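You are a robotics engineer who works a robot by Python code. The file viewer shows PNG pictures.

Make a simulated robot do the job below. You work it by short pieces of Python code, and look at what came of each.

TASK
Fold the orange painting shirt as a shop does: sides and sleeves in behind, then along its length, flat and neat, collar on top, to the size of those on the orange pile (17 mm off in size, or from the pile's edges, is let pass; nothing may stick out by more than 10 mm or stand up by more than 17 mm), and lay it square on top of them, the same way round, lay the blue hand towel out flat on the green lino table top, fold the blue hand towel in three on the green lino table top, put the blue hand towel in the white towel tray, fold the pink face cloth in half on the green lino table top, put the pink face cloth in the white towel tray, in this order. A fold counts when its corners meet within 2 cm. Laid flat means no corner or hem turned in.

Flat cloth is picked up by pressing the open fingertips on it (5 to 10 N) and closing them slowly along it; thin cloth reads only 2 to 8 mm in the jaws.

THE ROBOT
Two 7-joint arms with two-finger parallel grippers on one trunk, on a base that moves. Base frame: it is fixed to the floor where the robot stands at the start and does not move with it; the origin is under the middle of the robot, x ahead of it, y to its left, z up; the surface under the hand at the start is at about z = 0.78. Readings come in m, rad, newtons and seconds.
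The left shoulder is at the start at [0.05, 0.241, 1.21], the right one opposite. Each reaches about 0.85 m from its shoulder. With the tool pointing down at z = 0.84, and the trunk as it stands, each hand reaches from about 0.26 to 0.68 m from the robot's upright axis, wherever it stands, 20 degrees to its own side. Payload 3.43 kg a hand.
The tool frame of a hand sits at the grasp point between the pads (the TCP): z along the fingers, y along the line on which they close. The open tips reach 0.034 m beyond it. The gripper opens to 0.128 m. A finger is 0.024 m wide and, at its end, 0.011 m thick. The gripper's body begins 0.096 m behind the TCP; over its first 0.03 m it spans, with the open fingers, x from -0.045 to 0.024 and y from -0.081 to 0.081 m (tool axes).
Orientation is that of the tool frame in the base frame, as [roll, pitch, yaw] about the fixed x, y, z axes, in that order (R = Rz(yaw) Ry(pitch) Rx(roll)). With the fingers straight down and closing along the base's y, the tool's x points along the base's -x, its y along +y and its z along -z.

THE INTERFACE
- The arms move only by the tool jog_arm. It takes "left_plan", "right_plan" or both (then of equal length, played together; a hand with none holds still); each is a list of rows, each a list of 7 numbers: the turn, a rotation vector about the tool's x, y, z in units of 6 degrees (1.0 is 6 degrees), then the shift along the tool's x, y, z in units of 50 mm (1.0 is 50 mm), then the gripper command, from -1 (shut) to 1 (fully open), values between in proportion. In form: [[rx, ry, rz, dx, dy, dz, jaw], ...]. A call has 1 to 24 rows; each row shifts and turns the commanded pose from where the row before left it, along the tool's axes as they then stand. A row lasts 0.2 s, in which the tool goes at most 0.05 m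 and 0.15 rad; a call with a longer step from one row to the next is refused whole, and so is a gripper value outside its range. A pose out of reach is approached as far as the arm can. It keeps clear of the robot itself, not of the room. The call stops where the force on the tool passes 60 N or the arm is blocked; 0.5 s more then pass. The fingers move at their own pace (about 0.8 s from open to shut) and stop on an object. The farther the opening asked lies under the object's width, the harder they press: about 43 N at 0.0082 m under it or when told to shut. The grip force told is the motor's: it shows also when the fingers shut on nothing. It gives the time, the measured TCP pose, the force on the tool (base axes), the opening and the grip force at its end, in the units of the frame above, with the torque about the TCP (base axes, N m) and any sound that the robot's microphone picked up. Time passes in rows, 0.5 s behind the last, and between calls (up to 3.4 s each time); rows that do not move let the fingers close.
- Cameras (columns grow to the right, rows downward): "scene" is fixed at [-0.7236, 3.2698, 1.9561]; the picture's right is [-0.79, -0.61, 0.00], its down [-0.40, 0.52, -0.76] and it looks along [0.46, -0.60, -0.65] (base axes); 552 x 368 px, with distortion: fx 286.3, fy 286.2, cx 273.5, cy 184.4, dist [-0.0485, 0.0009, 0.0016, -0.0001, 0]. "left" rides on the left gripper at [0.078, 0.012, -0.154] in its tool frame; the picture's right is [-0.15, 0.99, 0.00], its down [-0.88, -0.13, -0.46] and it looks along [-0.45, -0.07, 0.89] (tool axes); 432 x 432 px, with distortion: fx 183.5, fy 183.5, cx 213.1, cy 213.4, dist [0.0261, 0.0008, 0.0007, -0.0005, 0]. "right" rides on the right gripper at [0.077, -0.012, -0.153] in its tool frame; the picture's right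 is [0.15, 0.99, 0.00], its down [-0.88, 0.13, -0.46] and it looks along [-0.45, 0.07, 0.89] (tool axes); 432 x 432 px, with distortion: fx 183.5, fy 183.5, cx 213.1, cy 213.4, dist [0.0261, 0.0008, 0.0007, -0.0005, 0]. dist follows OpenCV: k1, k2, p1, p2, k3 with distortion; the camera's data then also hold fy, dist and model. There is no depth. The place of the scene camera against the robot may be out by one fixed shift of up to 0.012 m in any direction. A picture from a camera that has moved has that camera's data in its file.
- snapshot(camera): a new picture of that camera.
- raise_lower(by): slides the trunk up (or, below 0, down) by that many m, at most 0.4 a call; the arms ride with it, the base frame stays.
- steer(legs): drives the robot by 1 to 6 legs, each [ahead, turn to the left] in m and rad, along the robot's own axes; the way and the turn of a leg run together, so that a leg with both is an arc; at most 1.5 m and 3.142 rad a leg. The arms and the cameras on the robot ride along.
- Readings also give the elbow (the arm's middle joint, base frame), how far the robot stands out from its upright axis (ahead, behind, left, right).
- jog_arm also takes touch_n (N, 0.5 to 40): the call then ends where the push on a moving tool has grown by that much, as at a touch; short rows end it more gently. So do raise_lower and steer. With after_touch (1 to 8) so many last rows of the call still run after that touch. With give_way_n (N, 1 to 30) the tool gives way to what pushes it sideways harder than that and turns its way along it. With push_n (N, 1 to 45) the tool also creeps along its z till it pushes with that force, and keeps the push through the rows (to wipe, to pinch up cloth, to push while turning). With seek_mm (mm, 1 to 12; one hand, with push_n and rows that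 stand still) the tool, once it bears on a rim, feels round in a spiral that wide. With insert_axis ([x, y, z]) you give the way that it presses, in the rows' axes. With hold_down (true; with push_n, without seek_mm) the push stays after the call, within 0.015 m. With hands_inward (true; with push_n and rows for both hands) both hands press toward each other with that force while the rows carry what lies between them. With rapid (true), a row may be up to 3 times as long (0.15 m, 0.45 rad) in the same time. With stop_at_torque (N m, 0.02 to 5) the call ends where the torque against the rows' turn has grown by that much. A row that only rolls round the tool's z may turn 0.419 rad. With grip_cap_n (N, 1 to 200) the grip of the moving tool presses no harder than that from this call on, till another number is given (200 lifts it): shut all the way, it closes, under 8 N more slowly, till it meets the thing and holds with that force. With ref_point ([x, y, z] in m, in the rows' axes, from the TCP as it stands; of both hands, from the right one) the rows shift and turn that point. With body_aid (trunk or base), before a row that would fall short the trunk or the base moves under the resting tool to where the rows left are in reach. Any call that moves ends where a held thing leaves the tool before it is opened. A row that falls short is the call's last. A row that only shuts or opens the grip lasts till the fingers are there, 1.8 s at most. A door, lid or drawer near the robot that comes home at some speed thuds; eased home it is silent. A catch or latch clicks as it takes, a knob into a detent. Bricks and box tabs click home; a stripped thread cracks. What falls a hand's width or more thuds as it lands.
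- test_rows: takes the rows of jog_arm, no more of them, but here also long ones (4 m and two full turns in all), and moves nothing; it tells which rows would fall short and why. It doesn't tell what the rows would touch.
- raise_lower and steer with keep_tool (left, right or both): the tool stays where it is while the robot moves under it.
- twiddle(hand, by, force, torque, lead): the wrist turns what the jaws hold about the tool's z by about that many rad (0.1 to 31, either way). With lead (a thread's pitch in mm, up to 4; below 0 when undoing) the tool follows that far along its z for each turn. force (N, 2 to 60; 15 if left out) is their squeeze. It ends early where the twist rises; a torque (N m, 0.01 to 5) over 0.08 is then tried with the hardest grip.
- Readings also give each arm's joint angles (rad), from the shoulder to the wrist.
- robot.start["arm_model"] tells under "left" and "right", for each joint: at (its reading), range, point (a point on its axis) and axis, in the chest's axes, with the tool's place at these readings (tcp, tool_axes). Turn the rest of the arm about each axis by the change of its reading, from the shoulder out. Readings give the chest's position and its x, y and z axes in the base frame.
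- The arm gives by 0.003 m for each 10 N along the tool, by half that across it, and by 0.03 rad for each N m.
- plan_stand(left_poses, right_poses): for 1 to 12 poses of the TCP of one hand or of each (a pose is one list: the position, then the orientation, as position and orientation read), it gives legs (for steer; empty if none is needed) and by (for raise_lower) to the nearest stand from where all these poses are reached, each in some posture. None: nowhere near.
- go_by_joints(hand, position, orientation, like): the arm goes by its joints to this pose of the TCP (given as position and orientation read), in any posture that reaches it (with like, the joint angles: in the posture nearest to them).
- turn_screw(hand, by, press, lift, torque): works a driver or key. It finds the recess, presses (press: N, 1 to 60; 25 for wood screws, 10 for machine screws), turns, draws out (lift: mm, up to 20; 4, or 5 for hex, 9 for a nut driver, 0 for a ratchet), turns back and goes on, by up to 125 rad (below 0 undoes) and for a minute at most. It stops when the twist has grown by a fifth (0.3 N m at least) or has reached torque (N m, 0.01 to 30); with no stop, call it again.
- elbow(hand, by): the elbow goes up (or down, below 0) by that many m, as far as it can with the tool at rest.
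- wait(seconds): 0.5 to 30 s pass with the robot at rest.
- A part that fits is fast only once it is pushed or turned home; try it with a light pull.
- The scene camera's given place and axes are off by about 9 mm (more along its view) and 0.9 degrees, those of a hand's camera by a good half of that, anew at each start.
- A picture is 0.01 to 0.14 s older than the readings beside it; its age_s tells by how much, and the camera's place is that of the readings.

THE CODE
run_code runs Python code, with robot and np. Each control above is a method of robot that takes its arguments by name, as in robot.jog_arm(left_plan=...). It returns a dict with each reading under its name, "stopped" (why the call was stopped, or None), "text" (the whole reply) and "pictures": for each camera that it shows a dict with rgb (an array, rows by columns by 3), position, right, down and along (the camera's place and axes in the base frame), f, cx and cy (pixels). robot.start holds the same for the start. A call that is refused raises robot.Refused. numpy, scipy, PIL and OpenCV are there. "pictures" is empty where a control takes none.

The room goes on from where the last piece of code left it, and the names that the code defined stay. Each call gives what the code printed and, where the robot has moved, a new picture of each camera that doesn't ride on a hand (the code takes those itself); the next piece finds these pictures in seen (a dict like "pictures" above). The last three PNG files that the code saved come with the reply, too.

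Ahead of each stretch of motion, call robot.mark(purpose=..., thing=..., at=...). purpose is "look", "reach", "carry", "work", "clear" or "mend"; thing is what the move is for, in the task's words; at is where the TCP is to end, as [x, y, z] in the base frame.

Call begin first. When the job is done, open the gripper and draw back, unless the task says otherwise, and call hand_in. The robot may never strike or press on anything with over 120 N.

Request:
begin()

```text
The code runs in /workdir/runs/start0.
time_s: 0.0
left_position: [0.3821, 0.3456, 1.1331]
left_orientation: [-3.142, 0.0, 3.142]
left_ft_force: [0.0, 0.0, 0.0]
left_torque: [0.0, 0.0, 0.0]
left_gripper_width: 0.1281
left_finger_force: 0.0
left_joint angles: [-0.281, 2.182, 0.475, 1.918, 2.164, -1.487, 0.557]
left_elbow: [0.118, 0.49, 1.383]
right_position: [0.3045, -0.0131, 1.1158]
right_orientation: [3.142, 0.0, -3.142]
right_ft_force: [0.0, 0.0, 0.0]
right_torque: [0.0, 0.0, 0.0]
right_gripper_width: 0.1281
right_finger_force: 0.0
right_joint angles: [1.768, 0.255, -1.272, 1.972, -1.251, 1.808, -1.356]
right_elbow: [0.348, -0.301, 1.275]
trunk travel left (down, up): [-0.381, 0.02]
robot x, y, heading: [-0.0005, -0.0002, 0.001]
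stands out: [0.43, 0.28, 0.56, 0.36]
chest position: [-0.0, -0.0, 1.2096]
chest axes: [[1.0, 0.0, 0.0], [0.0, 1.0, 0.0], [0.0, 0.0, 1.0]]
at 0 s; pictures: scene
```

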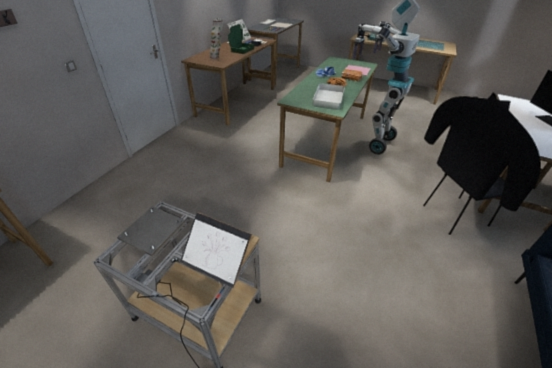

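```python
from PIL import Image
import cv2, json
print(robot.start.keys())
print(robot.start['arm_model'])
def save(p,name,scale=2):
    im=Image.fromarray(p['rgb']); im=im.resize((im.width*scale,im.height*scale),Image.LANCZOS); im.save(name)
P={}
for c in ['left','right','scene']:
    r=robot.snapshot(camera=c)
    p=r['pictures'][c]; P[c]=p
    print({k:v for k,v in p.items() if k!='rgb'})
save(P['left'],'l.png'); save(P['right'],'r.png')
im=Image.fromarray(P['scene']['rgb']).crop((260,30,440,190)).resize((1080,960),Image.LANCZOS); im.save('s.png')
```

```text
dict_keys(['stopped', 'text', 'time_s', 'left_position', 'left_orientation', 'left_ft_force', 'left_torque', 'left_gripper_width', 'left_finger_force', 'left_joint angles', 'left_elbow', 'right_position', 'right_orientation', 'right_ft_force', 'right_torque', 'right_gripper_width', 'right_finger_force', 'right_joint angles', 'right_elbow', 'trunk travel left (down, up)', 'robot x, y, heading', 'stands out', 'chest position', 'chest axes', 'pictures', 'arm_model'])
{'left': {'at': [-0.281, 2.18184, 0.47403, 1.91899, 2.16351, -1.48789, 0.55589], 'range': [[-1.15192, 2.96706], [-0.40143, 2.56563], [-2.56563, 2.56563], [0.03491, 2.51327], [-2.86234, 2.86234], [-2.00713, 2.00713], [-3.00197, 3.00197]], 'point': [[0.05, 0.1768, 0.0], [0.05, 0.2412, 0.0], [0.0648, 0.3173, 0.0513], [0.1185, 0.4898, 0.1731], [0.2093, 0.453, 0.1763], [0.3821, 0.3458, 0.1596], [0.3821, 0.3457, 0.1046]], 'axis': [[0.0, -1.0, 0.0], [0.9608, 0.0, -0.2774], [-0.1591, -0.8191, -0.5512], [0.2365, 0.5104, -0.8268], [-0.8467, 0.5256, 0.0823], [-0.5274, -0.8496, 0.0004], [-0.0003, 0.0006, 1.0]], 'slides': [False, False, False, False, False, False, False], 'tcp': [0.3821, 0.3456, -0.0764], 'tool_axes': [[-1.0, -0.0004, -0.0003], [-0.0004, 1.0, -0.0006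], [0.0003, -0.0006, -1.0]]}, 'right': {'at': [1.76837, 0.25482, -1.27165, 1.97292, -1.25053, 1.80746, -1.3563], 'range': [[-1.15192, 2.96706], [-0.40143, 2.56563], [-2.56563, 2.56563], [0.03491, 2.51327], [-2.86234, 2.86234], [-2.00713, 2.00713], [-3.00197, 3.00197]], 'point': [[0.05, -0.1767, 0.0], [0.05, -0.2411, 0.0], [0.1382, -0.2646, 0.0177], [0.3477, -0.3008, 0.0656], [0.3467, -0.207, 0.0943], [0.3044, -0.0133, 0.1423], [0.3044, -0.0133, 0.0873]], 'axis': [[0.0, -1.0, 0.0], [0.1963, 0.0, -0.9805], [0.9489, -0.252, 0.19], [-0.2604, -0.2852, 0.9224], [-0.2073, 0.9496, 0.2351], [-0.977, -0.2132, -0.0005], [0.0003, 0.0007, -1.0]], 'slides': [False, False, False, False, False, False, False], 'tcp': [0.3045, -0.0131, -0.0937], 'tool_axes': [[-1.0, -0.0003, -0.0003], [-0.0003, 1.0, 0.0007], [0.0003, 0.0007, -1.0]]}}
{'position': array([0.3037, 0.3574, 1.2864]), 'right': array([ 0.1461,  0.9893, -0.0015]), 'down': array([ 0.8805, -0.1294,  0.4562]), 'along': array([ 0.4511, -0.068 , -0.8899]), 'f': 183.5, 'cx': 213.1, 'cy': 213.4, 'fy': 183.5, 'dist': array([ 0.0261,  0.0008,  0.0007, -0.0005,  0.    ]), 'model': 'radial', 'age_s': 0.074}
{'position': array([ 0.2264, -0.0244,  1.2701]), 'right': array([-1.467e-01,  9.892e-01, -2.000e-04]), 'down': array([0.8803, 0.1307, 0.4559]), 'along': array([ 0.451 ,  0.0667, -0.89  ]), 'f': 183.5, 'cx': 213.1, 'cy': 213.4, 'fy': 183.5, 'dist': array([ 0.0261,  0.0008,  0.0007, -0.0005,  0.    ]), 'model': 'radial', 'age_s': 0.074}
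{'position': array([-0.7236,  3.2698,  1.9561]), 'right': array([-0.7918, -0.6108,  0.    ]), 'down': array([-0.3981,  0.516 , -0.7584]), 'along': array([ 0.4633, -0.6005, -0.6517]), 'f': 286.3, 'cx': 273.5, 'cy': 184.4, 'fy': 286.2, 'dist': array([-0.0485,  0.0009,  0.0016, -0.0001,  0.    ]), 'model': 'radial', 'age_s': 0.082}
at 0 s; pictures: l.png, r.png, s.png
```

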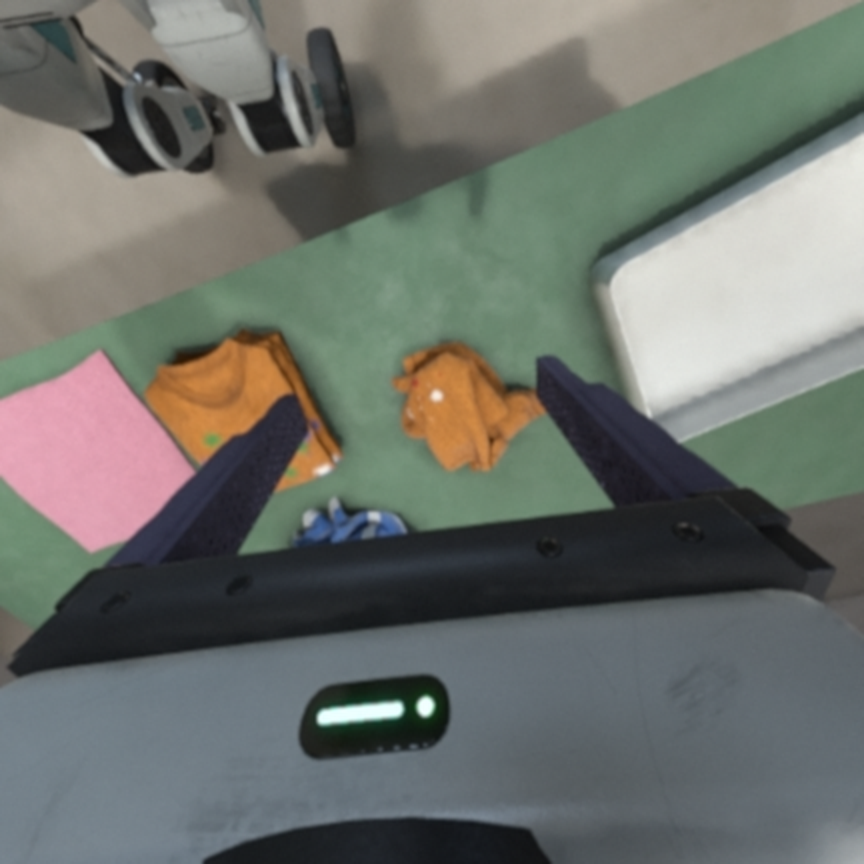

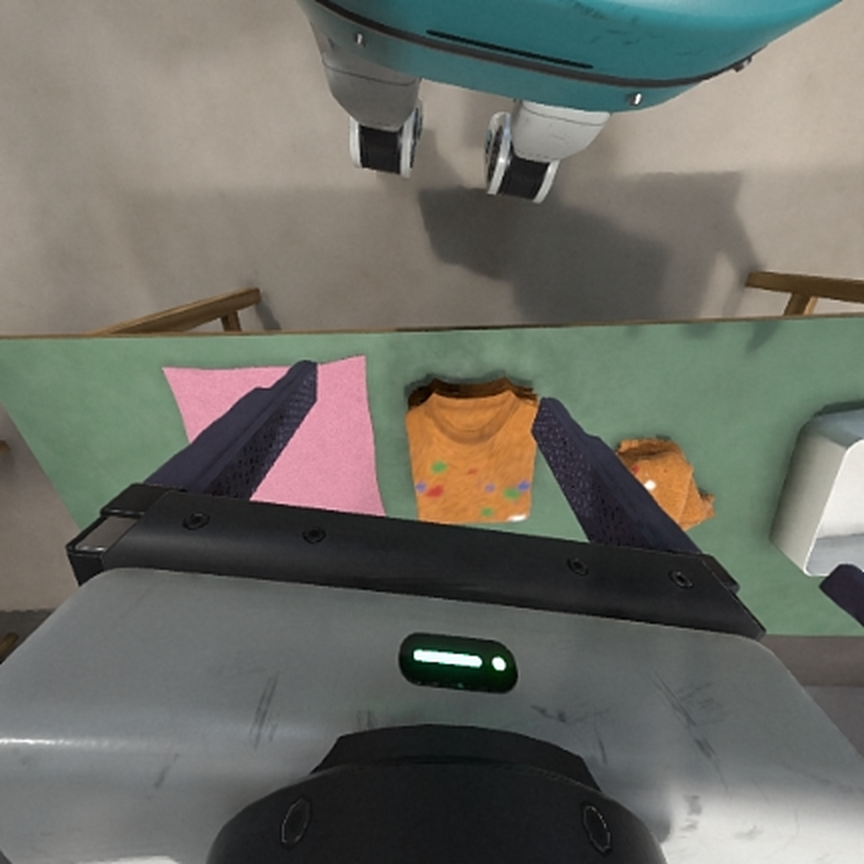

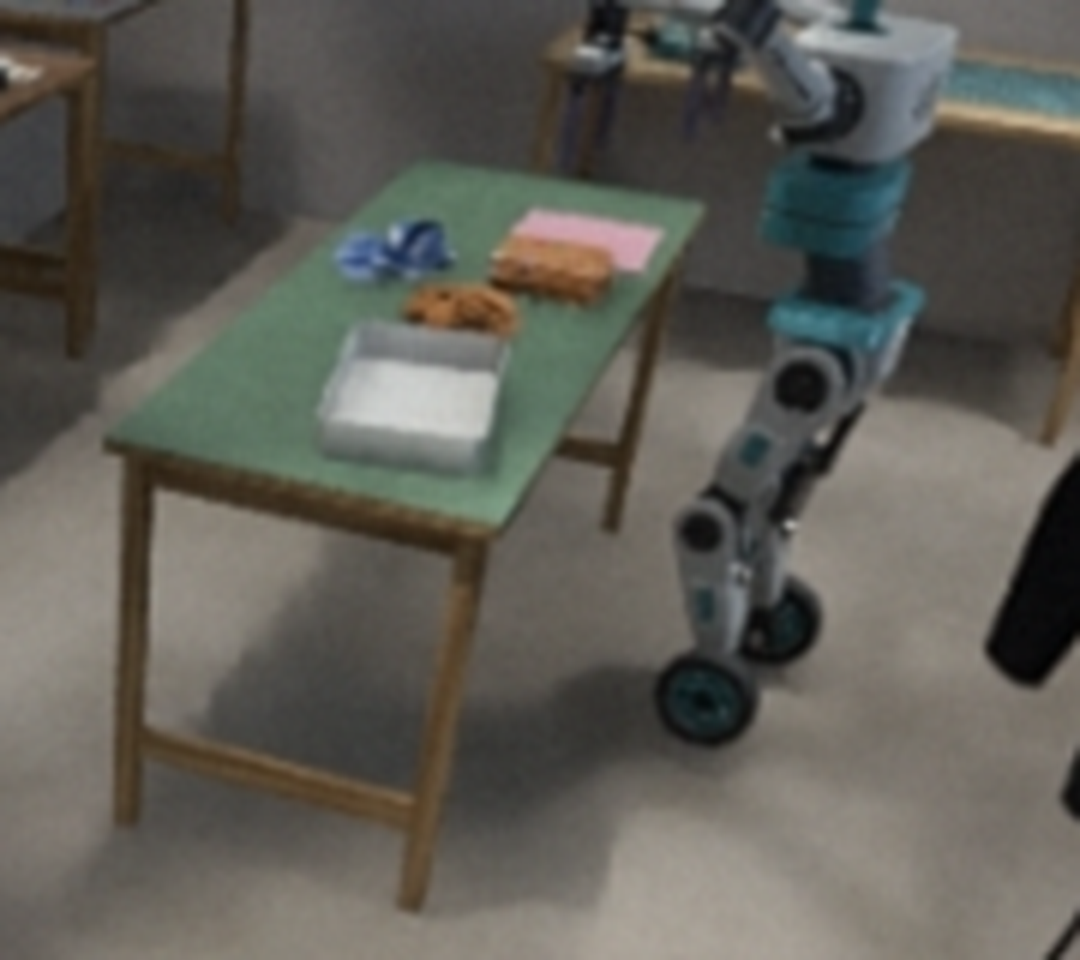

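```python
from scipy.spatial.transform import Rotation as Rot
from PIL import ImageDraw
def camR(p): return np.array([p['right'],p['down'],p['along']],float)
def Kof(p): return np.array([[p['f'],0,p['cx']],[0,p.get('fy',p['f']),p['cy']],[0,0,1.]])
def proj(p,X):
    X=np.asarray(X,float).reshape(-1,3)
    c=(X-p['position'])@camR(p).T
    z=np.maximum(c[:,2],1e-3)
    x=c[:,0]/z;y=c[:,1]/z
    k1,k2,p1,p2,k3=p['dist']; r2=x*x+y*y
    d=1+k1*r2+k2*r2*r2+k3*r2**3
    xd=x*d+2*p1*x*y+p2*(r2+2*x*x); yd=y*d+p1*(r2+2*y*y)+2*p2*x*y
    u=np.stack([p['f']*xd+p['cx'],p.get('fy',p['f'])*yd+p['cy']],1)
    u[c[:,2]<0.01]=-1e4
    return u
def ray(p,uv):
    uv=np.asarray(uv,float).reshape(-1,1,2)
    n=cv2.undistortPoints(uv,Kof(p),np.array(p['dist'],float)).reshape(-1,2)
    d=np.c_[n,np.ones(len(n))]@camR(p)
    return d/np.linalg.norm(d,axis=1,keepdims=True)
def bp(p,uv,z=0.78):
    d=ray(p,uv); t=(z-p['position'][2])/d[:,2]
    return p['position']+d*t[:,None]
def tri(ps,uvs):
    A=np.zeros((3,3));b=np.zeros(3)
    for p,uv in zip(ps,uvs):
        d=ray(p,uv)[0]; M=np.eye(3)-np.outer(d,d); A+=M; b+=M@p['position']
    X=np.linalg.solve(A,b)
    return X,[float(np.linalg.norm(proj(p,X)[0]-np.array(uv))) for p,uv in zip(ps,uvs)]
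def ortho(p,x0,x1,y0,y1,z=0.78,res=0.001,grid=0.05,name=None,pts=None):
    # picture: up=+x, left=+y
    xs=np.arange(x1,x0,-res); ys=np.arange(y1,y0,-res)
    YY,XX=np.meshgrid(ys,xs)
    u=proj(p,np.stack([XX.ravel(),YY.ravel(),np.full(XX.size,z)],1)).reshape(XX.shape+(2,)).astype(np.float32)
    o=cv2.remap(p['rgb'],u[...,0],u[...,1],cv2.INTER_CUBIC)
    if name is None: return o
    im=Image.fromarray(o).convert('RGBA'); ov=Image.new('RGBA',im.size,(0,0,0,0)); d=ImageDraw.Draw(ov)
    if grid:
        for gx in np.arange(np.ceil(x0/grid)*grid,x1,grid):
            r=(x1-gx)/res; d.line([(0,r),(im.width,r)],fill=(255,255,255,60)); d.text((2,r-11),'%.2f'%gx,fill=(255,255,0,255))
        for gy in np.arange(np.ceil(y0/grid)*grid,y1,grid):
            c=(y1-gy)/res; d.line([(c,0),(c,im.height)],fill=(255,255,255,60)); d.text((c+2,2),'%.2f'%gy,fill=(255,255,0,255))
    if pts is not None:
        for q in pts:
            c=(y1-q[1])/res; r=(x1-q[0])/res; d.ellipse([c-3,r-3,c+3,r+3],outline=(255,0,0,255))
    Image.alpha_composite(im,ov).convert('RGB').save(name)
    return o
ortho(P['left'],0.1,1.0,-0.6,1.1,res=0.0015,grid=0.1,name='l.png')
ortho(P['right'],0.1,1.0,-0.7,1.0,res=0.0015,grid=0.1,name='r.png')
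ortho(P['scene'],0.0,1.1,-0.8,1.2,res=0.002,grid=0.1,name='s.png')
```

```text
at 0 s; pictures: l.png, r.png, s.png
```

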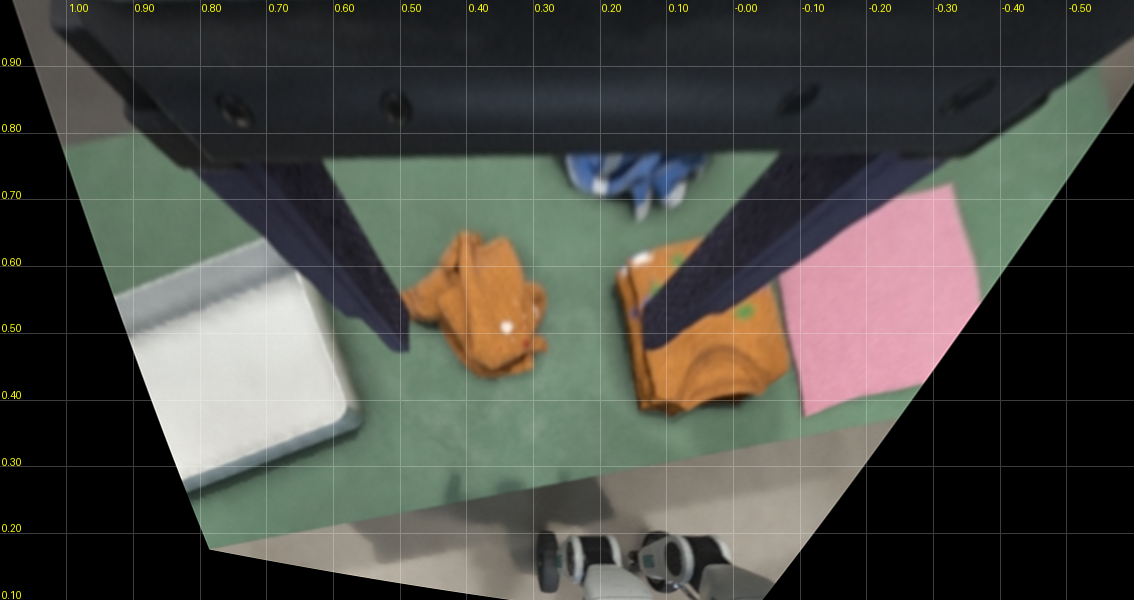

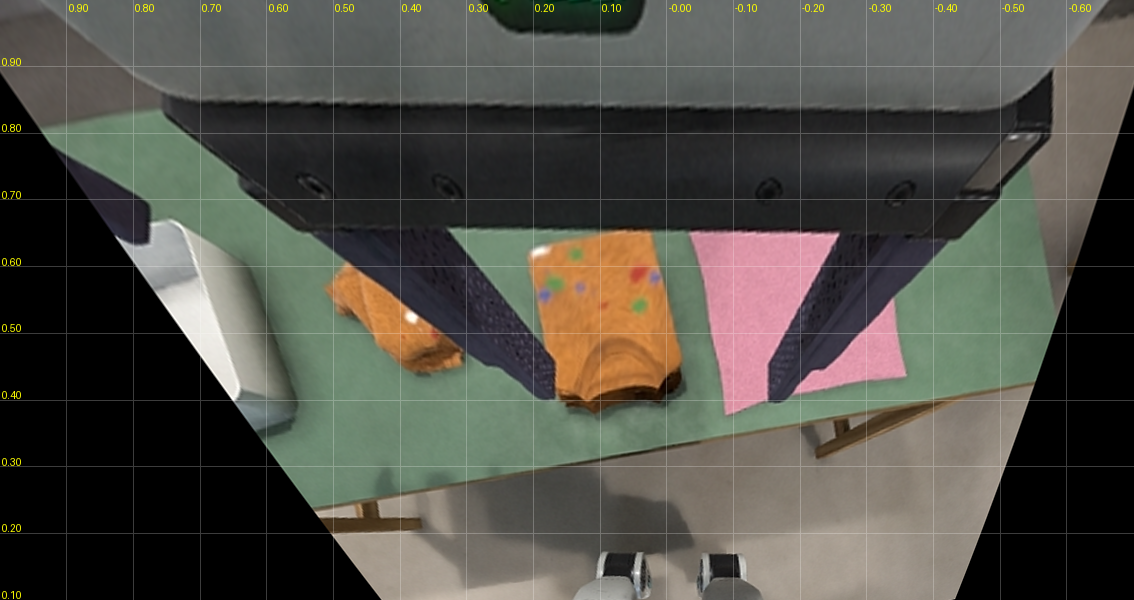

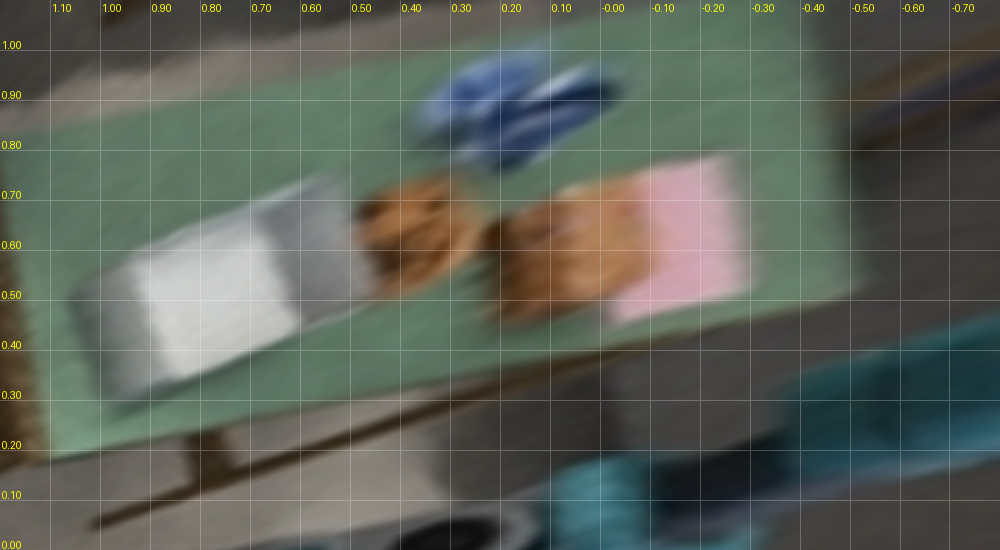

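```python
def crop(p,box,name,s=8,grid=10):
    im=Image.fromarray(p['rgb']).crop(box); im=im.resize((im.width*s,im.height*s),Image.BICUBIC).convert('RGBA')
    ov=Image.new('RGBA',im.size,(0,0,0,0)); d=ImageDraw.Draw(ov)
    if grid:
        for u in range((box[0]//grid+1)*grid,box[2],grid):
            c=(u-box[0]+.5)*s; d.line([(c,0),(c,8)],fill=(255,255,0,255)); d.text((c+2,8),str(u),fill=(255,255,0,255))
            for v in range((box[1]//grid+1)*grid,box[3],grid):
                r=(v-box[1]+.5)*s; d.ellipse([c-1,r-1,c+1,r+1],fill=(255,255,255,150))
        for v in range((box[1]//grid+1)*grid,box[3],grid):
            r=(v-box[1]+.5)*s; d.line([(0,r),(8,r)],fill=(255,255,0,255)); d.text((10,r-5),str(v),fill=(255,255,0,255))
    Image.alpha_composite(im,ov).convert('RGB').save(name)
P0=dict(P)
crop(P['left'],(60,150,290,280),'l.png',6)
crop(P['right'],(190,170,370,280),'r.png',7)
crop(P['scene'],(300,50,390,115),'s.png',12)
```

```text
at 0 s; pictures: l.png, r.png, s.png
```

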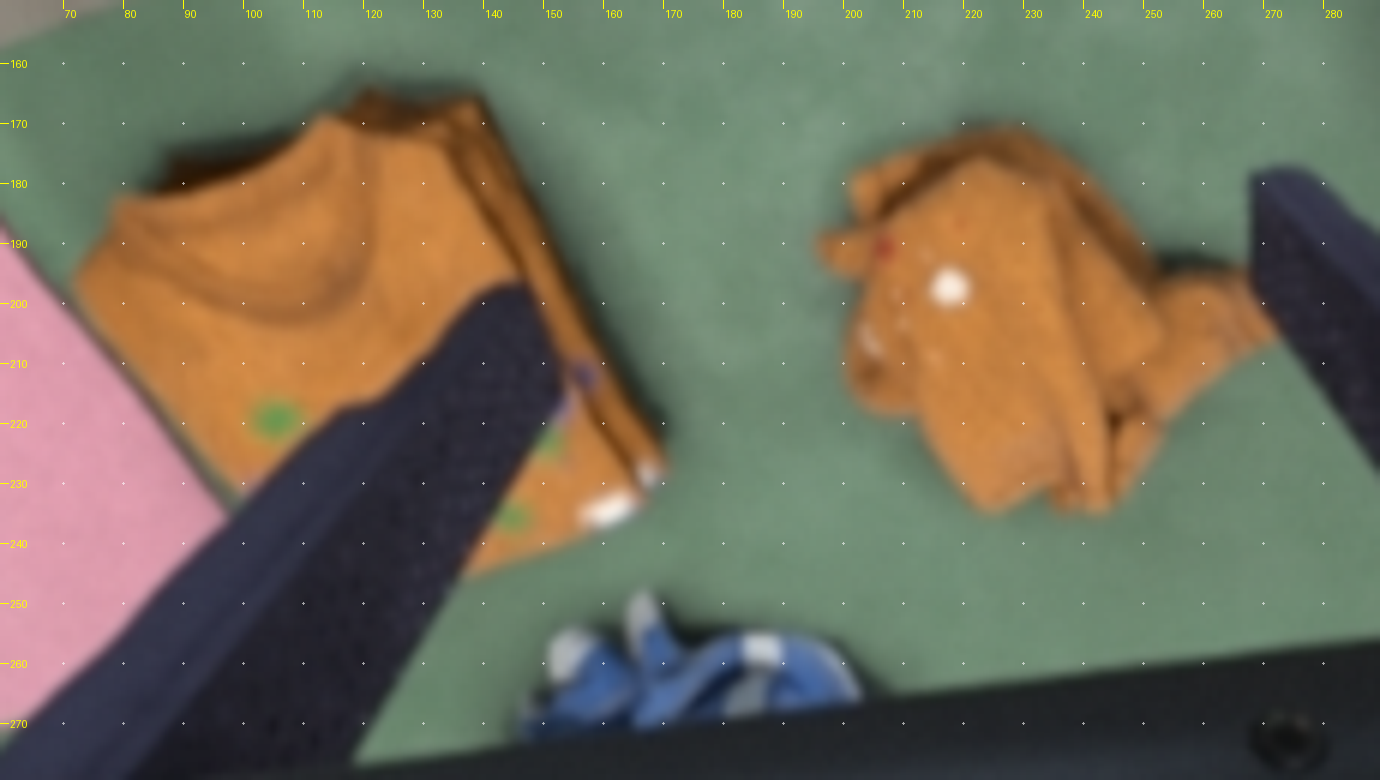

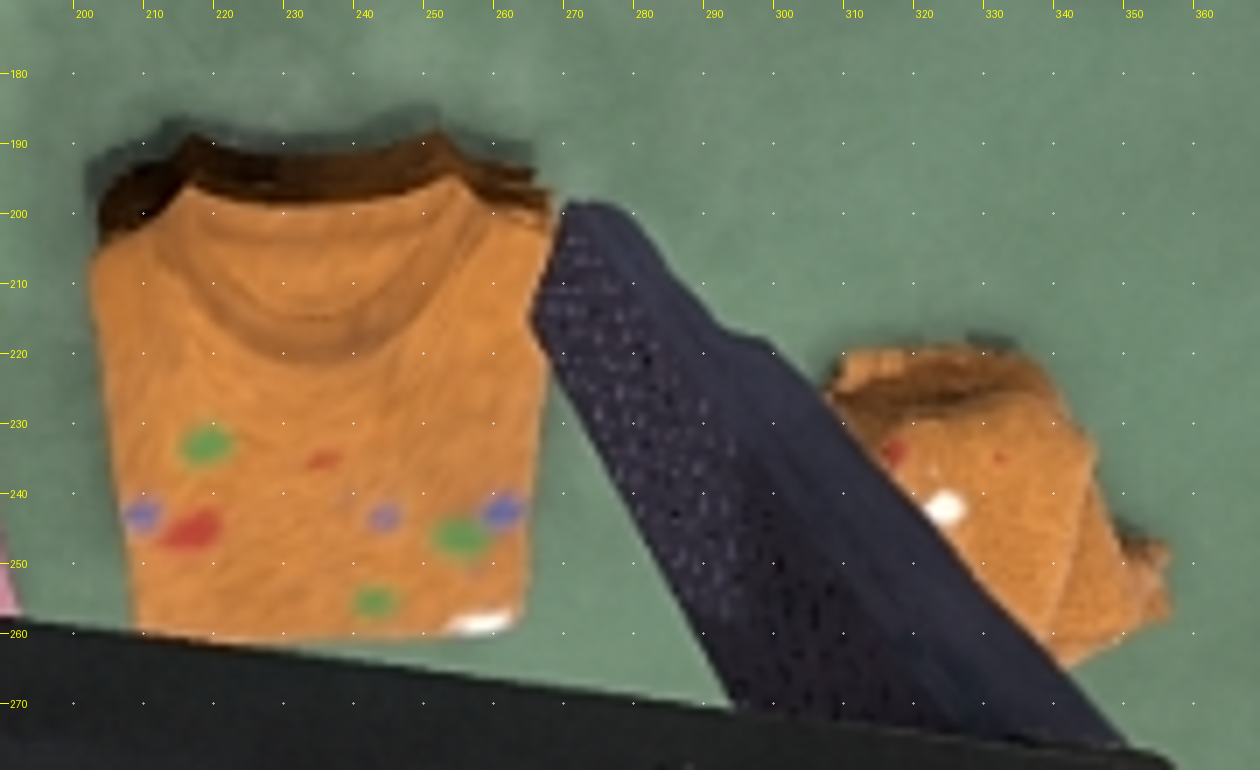

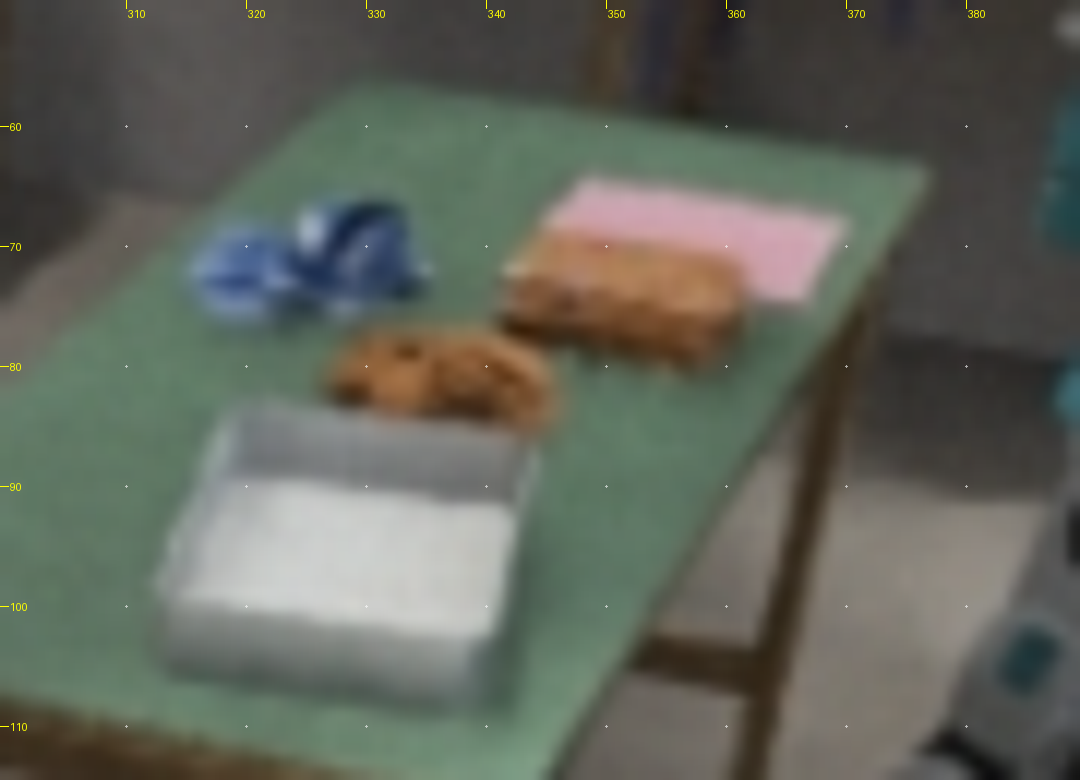

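```python
L,R_=P0['left'],P0['right']
for n,a,b in [('green',(105.5,219.3),(219,233)),('white',(161,234.5),(258.5,258.5)),('green2',(145,235.5),(243,255.7)),('neckR',(78.5,183),(216.5,195.5)),('neckL',(113,168.5),(255,194.7)),('shR',(71.5,196.5),(202.3,207)),('shirtwhite',(217.8,197.3),(324.5,242.3)),('shirtred',(206.8,190.7),(317.5,234.3)),('pinkc',(51,175.5),(182.7,177))]:
    print(n,tri([L,R_],[a,b]))
print(bp(R_,[(202.3,207),(208.5,261),(264.5,259),(268.5,202),(216.5,195.5),(255,194.7)],0.835))
print(bp(R_,[(0,168),(100,167.5),(200,164),(300,160.5),(431,157)],0.78))
```

```text
green (array([0.50085889, 0.03219916, 0.8453662 ]), [0.5317250242301854, 0.5317076455129387])
white (array([0.57471318, 0.16458733, 0.84094256]), [0.20052077617346478, 0.19739517685040497])
green2 (array([0.57255892, 0.11702257, 0.83906186]), [0.14338105836046877, 0.14399119618622383])
neckR (array([0.39419918, 0.00825161, 0.84336939]), [0.8905097730135291, 0.8801534880683938])
neckL (array([0.37518097, 0.10325178, 0.84209982]), [0.4545740637470089, 0.42869316020669357])
shR (array([ 0.42608104, -0.02257657,  0.84845777]), [0.005662206935757363, 0.011253608418969304])
shirtwhite (array([0.49170709, 0.34144205, 0.83033357]), [1.008757825105011, 0.9358933878154213])
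shirtred (array([0.47108139, 0.31478962, 0.82522577]), [1.1158424489196188, 1.0390108306456207])
pinkc (array([ 0.37300153, -0.08364335,  0.80238758]), [1.1483304487331754, 1.1495337059628739])
[[ 0.43241657 -0.02251157  0.835     ]
 [ 0.61104265  0.01832822  0.835     ]
 [ 0.57791076  0.1856257   0.835     ]
 [ 0.39324835  0.14457887  0.835     ]
 [ 0.39514284  0.00925537  0.835     ]
 [ 0.37875129  0.1052333   0.835     ]]
[[ 0.42477269 -0.55051077  0.78      ]
 [ 0.38399145 -0.3020614   0.78      ]
 [ 0.33522178 -0.04322494  0.78      ]
 [ 0.28873923  0.21306726  0.78      ]
 [ 0.23643638  0.53058562  0.78      ]]
at 0 s; pictures: none, as the robot has not moved
```

```python
TH=0.172
RT=Rot.from_euler('z',TH).as_matrix()
def W(q): return RT@np.asarray(q,float)      # table frame -> base frame
def T(q): return np.asarray(q,float)@RT      # base -> table frame
def snap(c):
    p=robot.snapshot(camera=c)['pictures'][c]; return p
def toT(p):
    q=dict(p)
    for k in ['position','right','down','along']: q[k]=T(p[k])
    return q
def snapT(c): return toT(snap(c))
robot.mark(purpose='reach',thing='orange painting shirt',at=list(W([0.40,0.27,1.116])))
r=robot.steer(legs=[[0,1.65],[0.195,0],[0.135,-1.479]])
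print(r['text'])
last=r
P1={c:snapT(c) for c in ['left','right']}
save(P1['left'],'l.png');save(P1['right'],'r.png')
print(T(list(r['robot x, y, heading'][:2])+[0]))
```

```text
time_s: 9.3
left_position: [0.3642, 0.7024, 1.1338]
left_orientation: [-3.142, 0.002, -2.948]
left_ft_force: [0.3, -0.3, -0.1]
left_torque: [0.11, -0.11, 0.04]
left_gripper_width: 0.1281
left_finger_force: 0.2
left_joint angles: [-0.279, 2.182, 0.475, 1.92, 2.164, -1.489, 0.557]
left_elbow: [0.078, 0.793, 1.383]
right_position: [0.3569, 0.3352, 1.1158]
right_orientation: [-3.141, 0.0, -2.948]
right_ft_force: [2.2, -0.5, -0.9]
right_torque: [0.0, 0.54, -0.04]
right_gripper_width: 0.1281
right_finger_force: 0.0
right_joint angles: [1.768, 0.257, -1.271, 1.976, -1.25, 1.808, -1.356]
right_elbow: [0.455, 0.061, 1.275]
trunk travel left (down, up): [-0.381, 0.02]
robot x, y, heading: [0.0565, 0.2898, 0.19]
stands out: [0.43, 0.28, 0.56, 0.36]
chest position: [0.0558, 0.29, 1.2096]
chest axes: [[0.9813, 0.1925, 0.0002], [-0.1925, 0.9813, -0.0001], [-0.0002, 0.0001, 1.0]]
[0.1052665  0.27585368 0.        ]
at 9 s; pictures: scene, l.png, r.png
```

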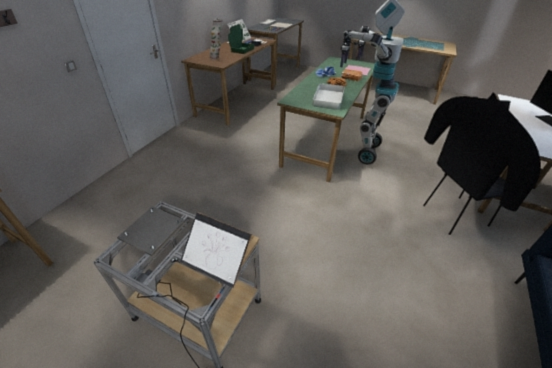

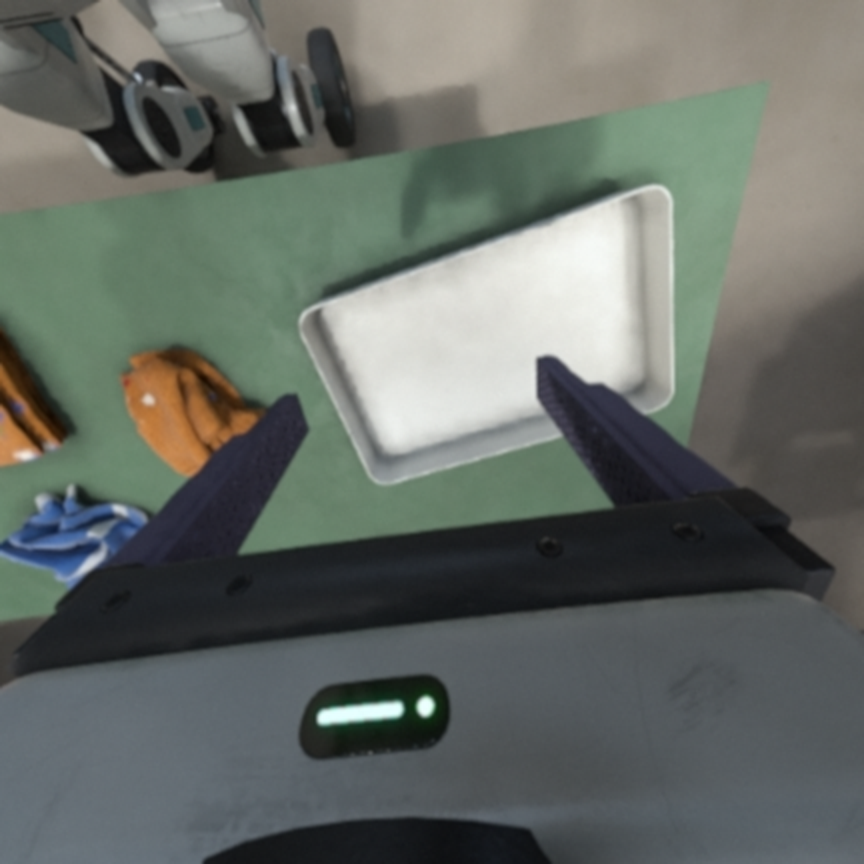

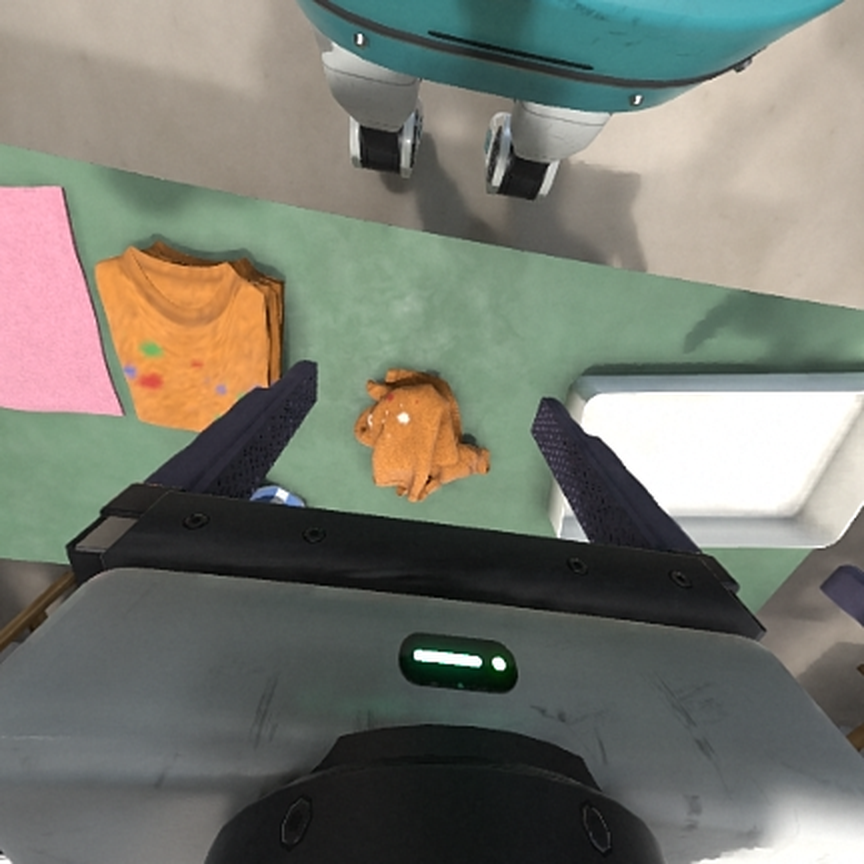

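```python
ortho(P1['left'],0.25,1.05,-0.2,1.2,res=0.0012,grid=0.1,name='l.png')
ortho(P1['right'],0.25,1.05,-0.5,0.9,res=0.0012,grid=0.1,name='r.png')
crop(P1['right'],(165,175,255,260),'s.png',11)
```

```text
at 9 s; pictures: l.png, r.png, s.png
```

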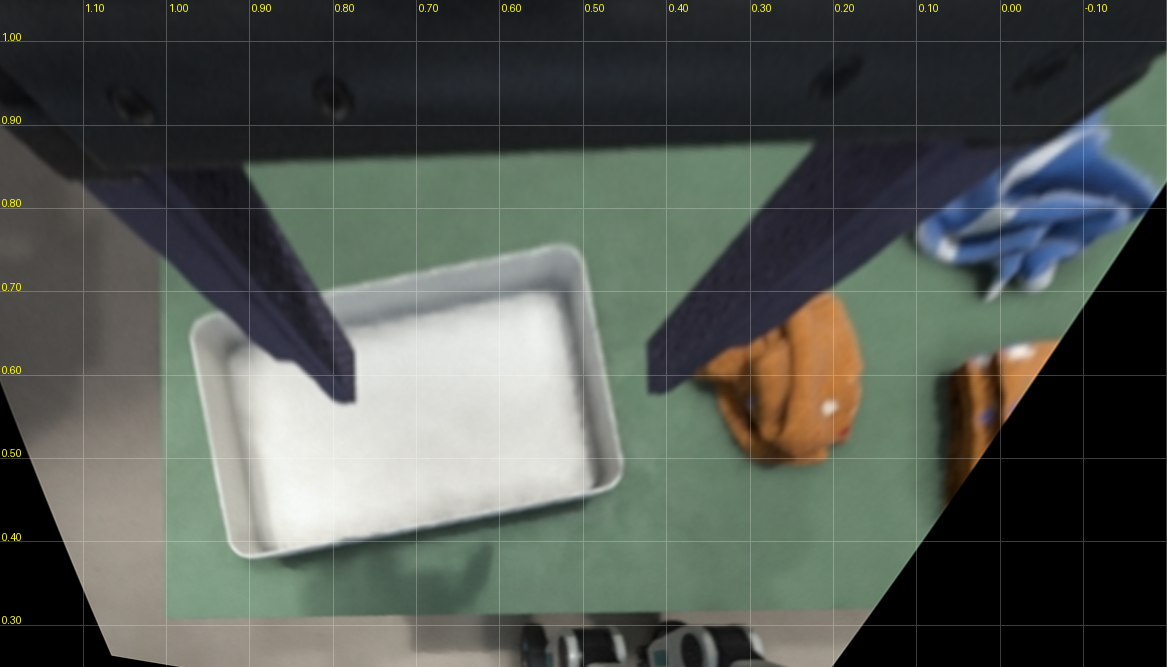

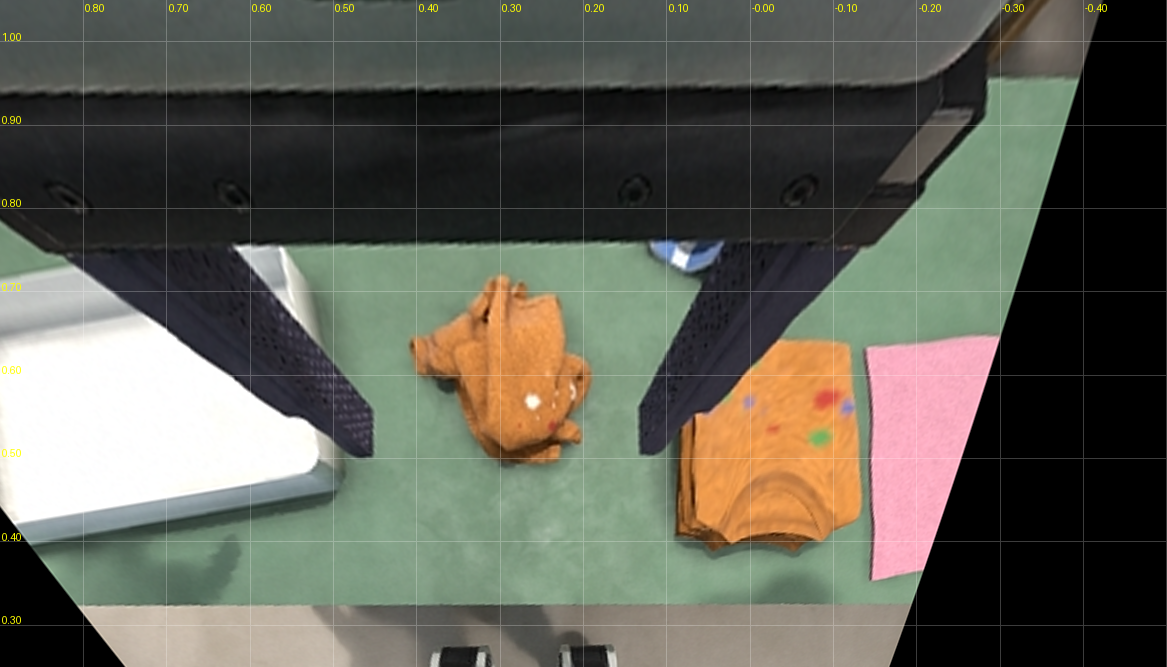

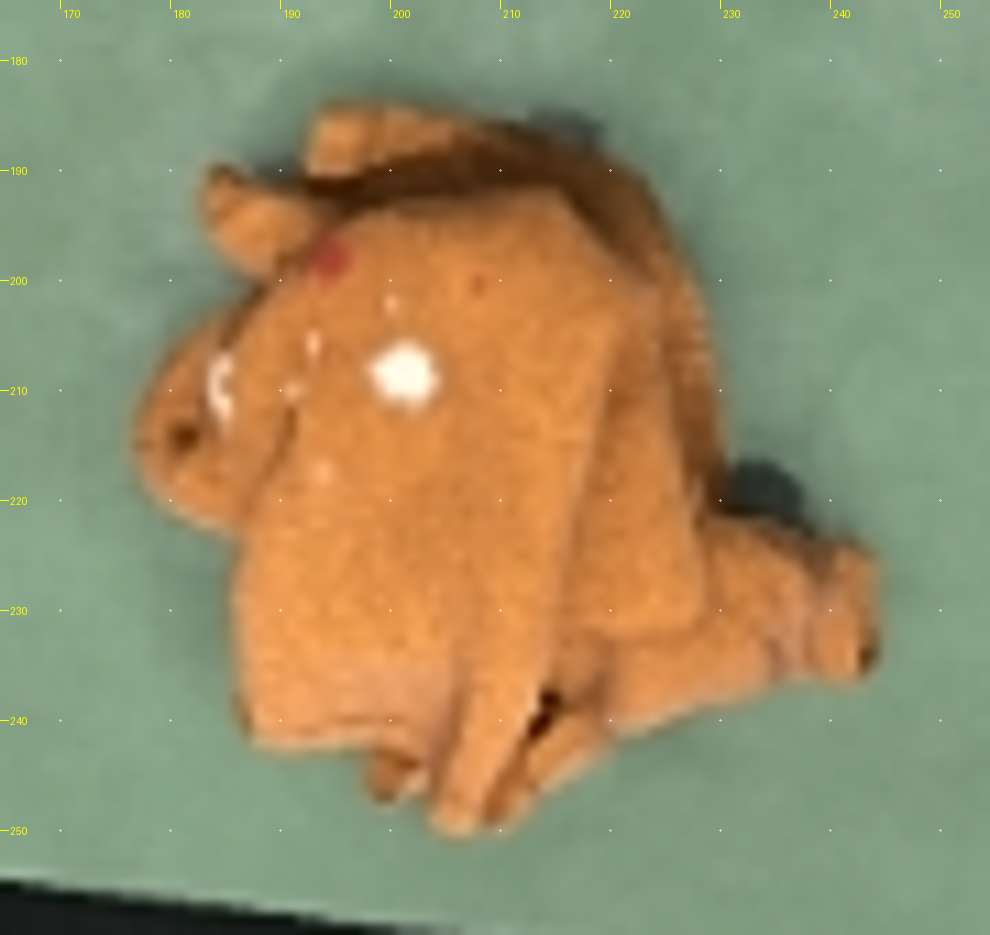

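```python
from scipy.spatial.transform import Slerp
D0=np.diag([-1.,1,-1])
def ori(yaw=0,tilt=0,tdir=None):
    # degrees, table frame; fingers lean towards tdir (default: yaw) by tilt
    if tdir is None: tdir=yaw
    R=Rot.from_euler('z',yaw,degrees=True).as_matrix()@D0
    a=np.radians(tdir); ax=np.array([np.sin(a),-np.cos(a),0])
    return Rot.from_rotvec(ax*np.radians(tilt)).as_matrix()@R
JAW={'left':1.0,'right':1.0}
def jw(w): return float(np.clip(w/0.128*2-1,-1,1))
def pose(h,r=None):
    r=r or last
    return T(r[h+'_position']), RT.T@Rot.from_euler('xyz',r[h+'_orientation']).as_matrix()
def upd(r):
    global last
    if 'left_position' in r: last=r
    return r
def status(r=None,j=False):
    r=r or last
    for h in ['left','right']:
        p,R=pose(h,r)
        print(h,'p',p.round(4),'z',R[:,2].round(2),'y',R[:,1].round(2),'F',T(r[h+'_ft_force']).round(1),'w',r[h+'_gripper_width'],'f',r[h+'_finger_force'],('q',r[h+'_joint angles'],'elb',T(r[h+'_elbow']).round(2)) if j else '')
    print('t',r['time_s'],'stopped',r['stopped'],'chest',T(r['chest position']).round(3))
    extra=[l for l in r['text'].split('\n') if not any(l.startswith(k) for k in ['time_s','left_','right_','trunk travel','robot x','stands out','chest '])]
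    if extra: print('  |',' | '.join(extra))
def rows_from(p,R,seq):
    rows=[]
    for q,Q,j in seq:
        rv=Rot.from_matrix(R.T@Q).as_rotvec(); d=R.T@(np.asarray(q)-p)
        rows.append([float(x) for x in list(np.degrees(rv)/6)+list(d/0.05)+[j]]); p,R=np.asarray(q,float),Q
    return rows
def norm_wps(h,wps):
    p,R=pose(h); j=JAW[h]; out=[(p,R,j)]
    for w in wps:
        w=list(w)+[None]*(3-len(w))
        p=p if w[0] is None else np.asarray(w[0],float); R=R if w[1] is None else w[1]; j=j if w[2] is None else w[2]
        out.append((p,R,j))
    return out
def plan(left=None,right=None,v=0.04,w=0.13,ease=True,smooth=True):
    hs={h:norm_wps(h,x) for h,x in [('left',left),('right',right)] if x}
    n=len(next(iter(hs.values())))
    assert all(len(x)==n for x in hs.values())
    cost=np.zeros(n)
    for i in range(1,n):
        c=0.05
        for x in hs.values():
            c=max(c,np.linalg.norm(x[i][0]-x[i-1][0])/v,Rot.from_matrix(x[i-1][1].T@x[i][1]).magnitude()/w)
        cost[i]=cost[i-1]+c
    from scipy.interpolate import PchipInterpolator
    N=max(1,int(np.ceil(cost[-1]+(1.0 if ease and cost[-1]>1.5 else 0))))
    while True:
        wt=np.ones(N)
        if ease and N>=3: wt[0]=wt[-1]=0.5
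        s=np.cumsum(wt)/wt.sum()*cost[-1]; s[-1]=cost[-1]
        seqs={}
        for h,x in hs.items():
            PP=np.array([a[0] for a in x])
            ps=PchipInterpolator(cost,PP)(s) if (smooth and n>2) else np.stack([np.interp(s,cost,PP[:,k]) for k in range(3)],1)
            Rs=Slerp(cost,Rot.from_matrix([a[1] for a in x]))(s).as_matrix()
            js=[x[min(n-1,int(np.searchsorted(cost,si-1e-9)))][2] for si in s]
            seqs[h]=list(zip(ps,Rs,js))
        ok=True
        for h in hs:
            rr=np.array(rows_from(*pose(h),seqs[h]))
            if np.linalg.norm(rr[:,3:6],axis=1).max()>0.985 or np.linalg.norm(rr[:,:3],axis=1).max()>1.41: ok=False
        if ok: return seqs
        N+=1
def run(seqs,hold=0,test=False,quiet=False,**kw):
    rows={h:rows_from(*pose(h),s) for h,s in seqs.items()}
    for h in rows: rows[h]+= [[0,0,0,0,0,0,rows[h][-1][6]]]*hold
    N=len(next(iter(rows.values())))
    if test:
        if N>24:
            k=int(np.ceil(N/24)); rows={h:rows_from(*pose(h),s[::-1][::k][::-1]) for h,s in seqs.items()}
        t=robot.test_rows(**{h+'_plan':x for h,x in rows.items()}); print('TEST',N,t['text']); return t
    nch=int(np.ceil(N/24)); cuts=np.linspace(0,N,nch+1).round().astype(int)
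    for a,b in zip(cuts[:-1],cuts[1:]):
        r=upd(robot.jog_arm(**{h+'_plan':x[a:b] for h,x in rows.items()},**kw))
        for h in rows: JAW[h]=rows[h][b-1][6]
        if r['stopped']: break
    if not quiet: status(r)
    return r
def move(left=None,right=None,v=0.04,w=0.13,ease=True,smooth=True,hold=0,test=False,quiet=False,**kw):
    return run(plan(left,right,v,w,ease,smooth),hold=hold,test=test,quiet=quiet,**kw)
def mark(purpose,thing,at): robot.mark(purpose=purpose,thing=thing,at=[float(x) for x in W(at)])
status(j=True)
move(right=[([0.58,0.30,0.95],ori(0))],test=True)
```

```text
left p [0.479  0.6297 1.1338] z [ 0.  0. -1.] y [-0.02  1.    0.  ] F [ 0.2 -0.3 -0.1] w 0.1281 f 0.2 ('q', [-0.279, 2.182, 0.475, 1.92, 2.164, -1.489, 0.557], 'elb', array([0.21, 0.77, 1.38]))
right p [0.409  0.2692 1.1158] z [ 0. -0. -1.] y [-0.02  1.   -0.  ] F [ 2.1 -0.9 -0.9] w 0.1281 f 0.0 ('q', [1.768, 0.257, -1.271, 1.976, -1.25, 1.808, -1.356], 'elb', array([ 0.46, -0.02,  1.27]))
t 9.3 stopped None chest [0.105 0.276 1.21 ]
TEST 8 every row is in reach
at 9 s; pictures: scene
```

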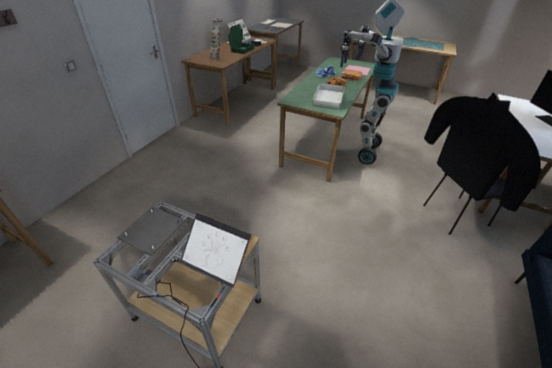

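```python
mark('reach','orange painting shirt',[0.58,0.28,0.93])
move(right=[([0.58,0.28,0.93],ori(0))])
P2=snapT('right')
save(P2,'r.png')
crop(P2,(130,120,310,270),'s.png',6)
```

```text
left p [0.4793 0.6295 1.1336] z [-0.  0. -1.] y [-0.02  1.    0.  ] F [-0.1  0.5 -1.6] w 0.1281 f 0.1 
right p [0.5797 0.2798 0.9298] z [-0.  0. -1.] y [-0.01  1.    0.  ] F [-0.9 -1.1  0.9] w 0.1281 f 0.0 
t 11.3 stopped None chest [0.105 0.276 1.21 ]
  | right joints allow a turn about the tool's z of: [4.887, -1.047]
at 11 s; pictures: scene, r.png, s.png
```

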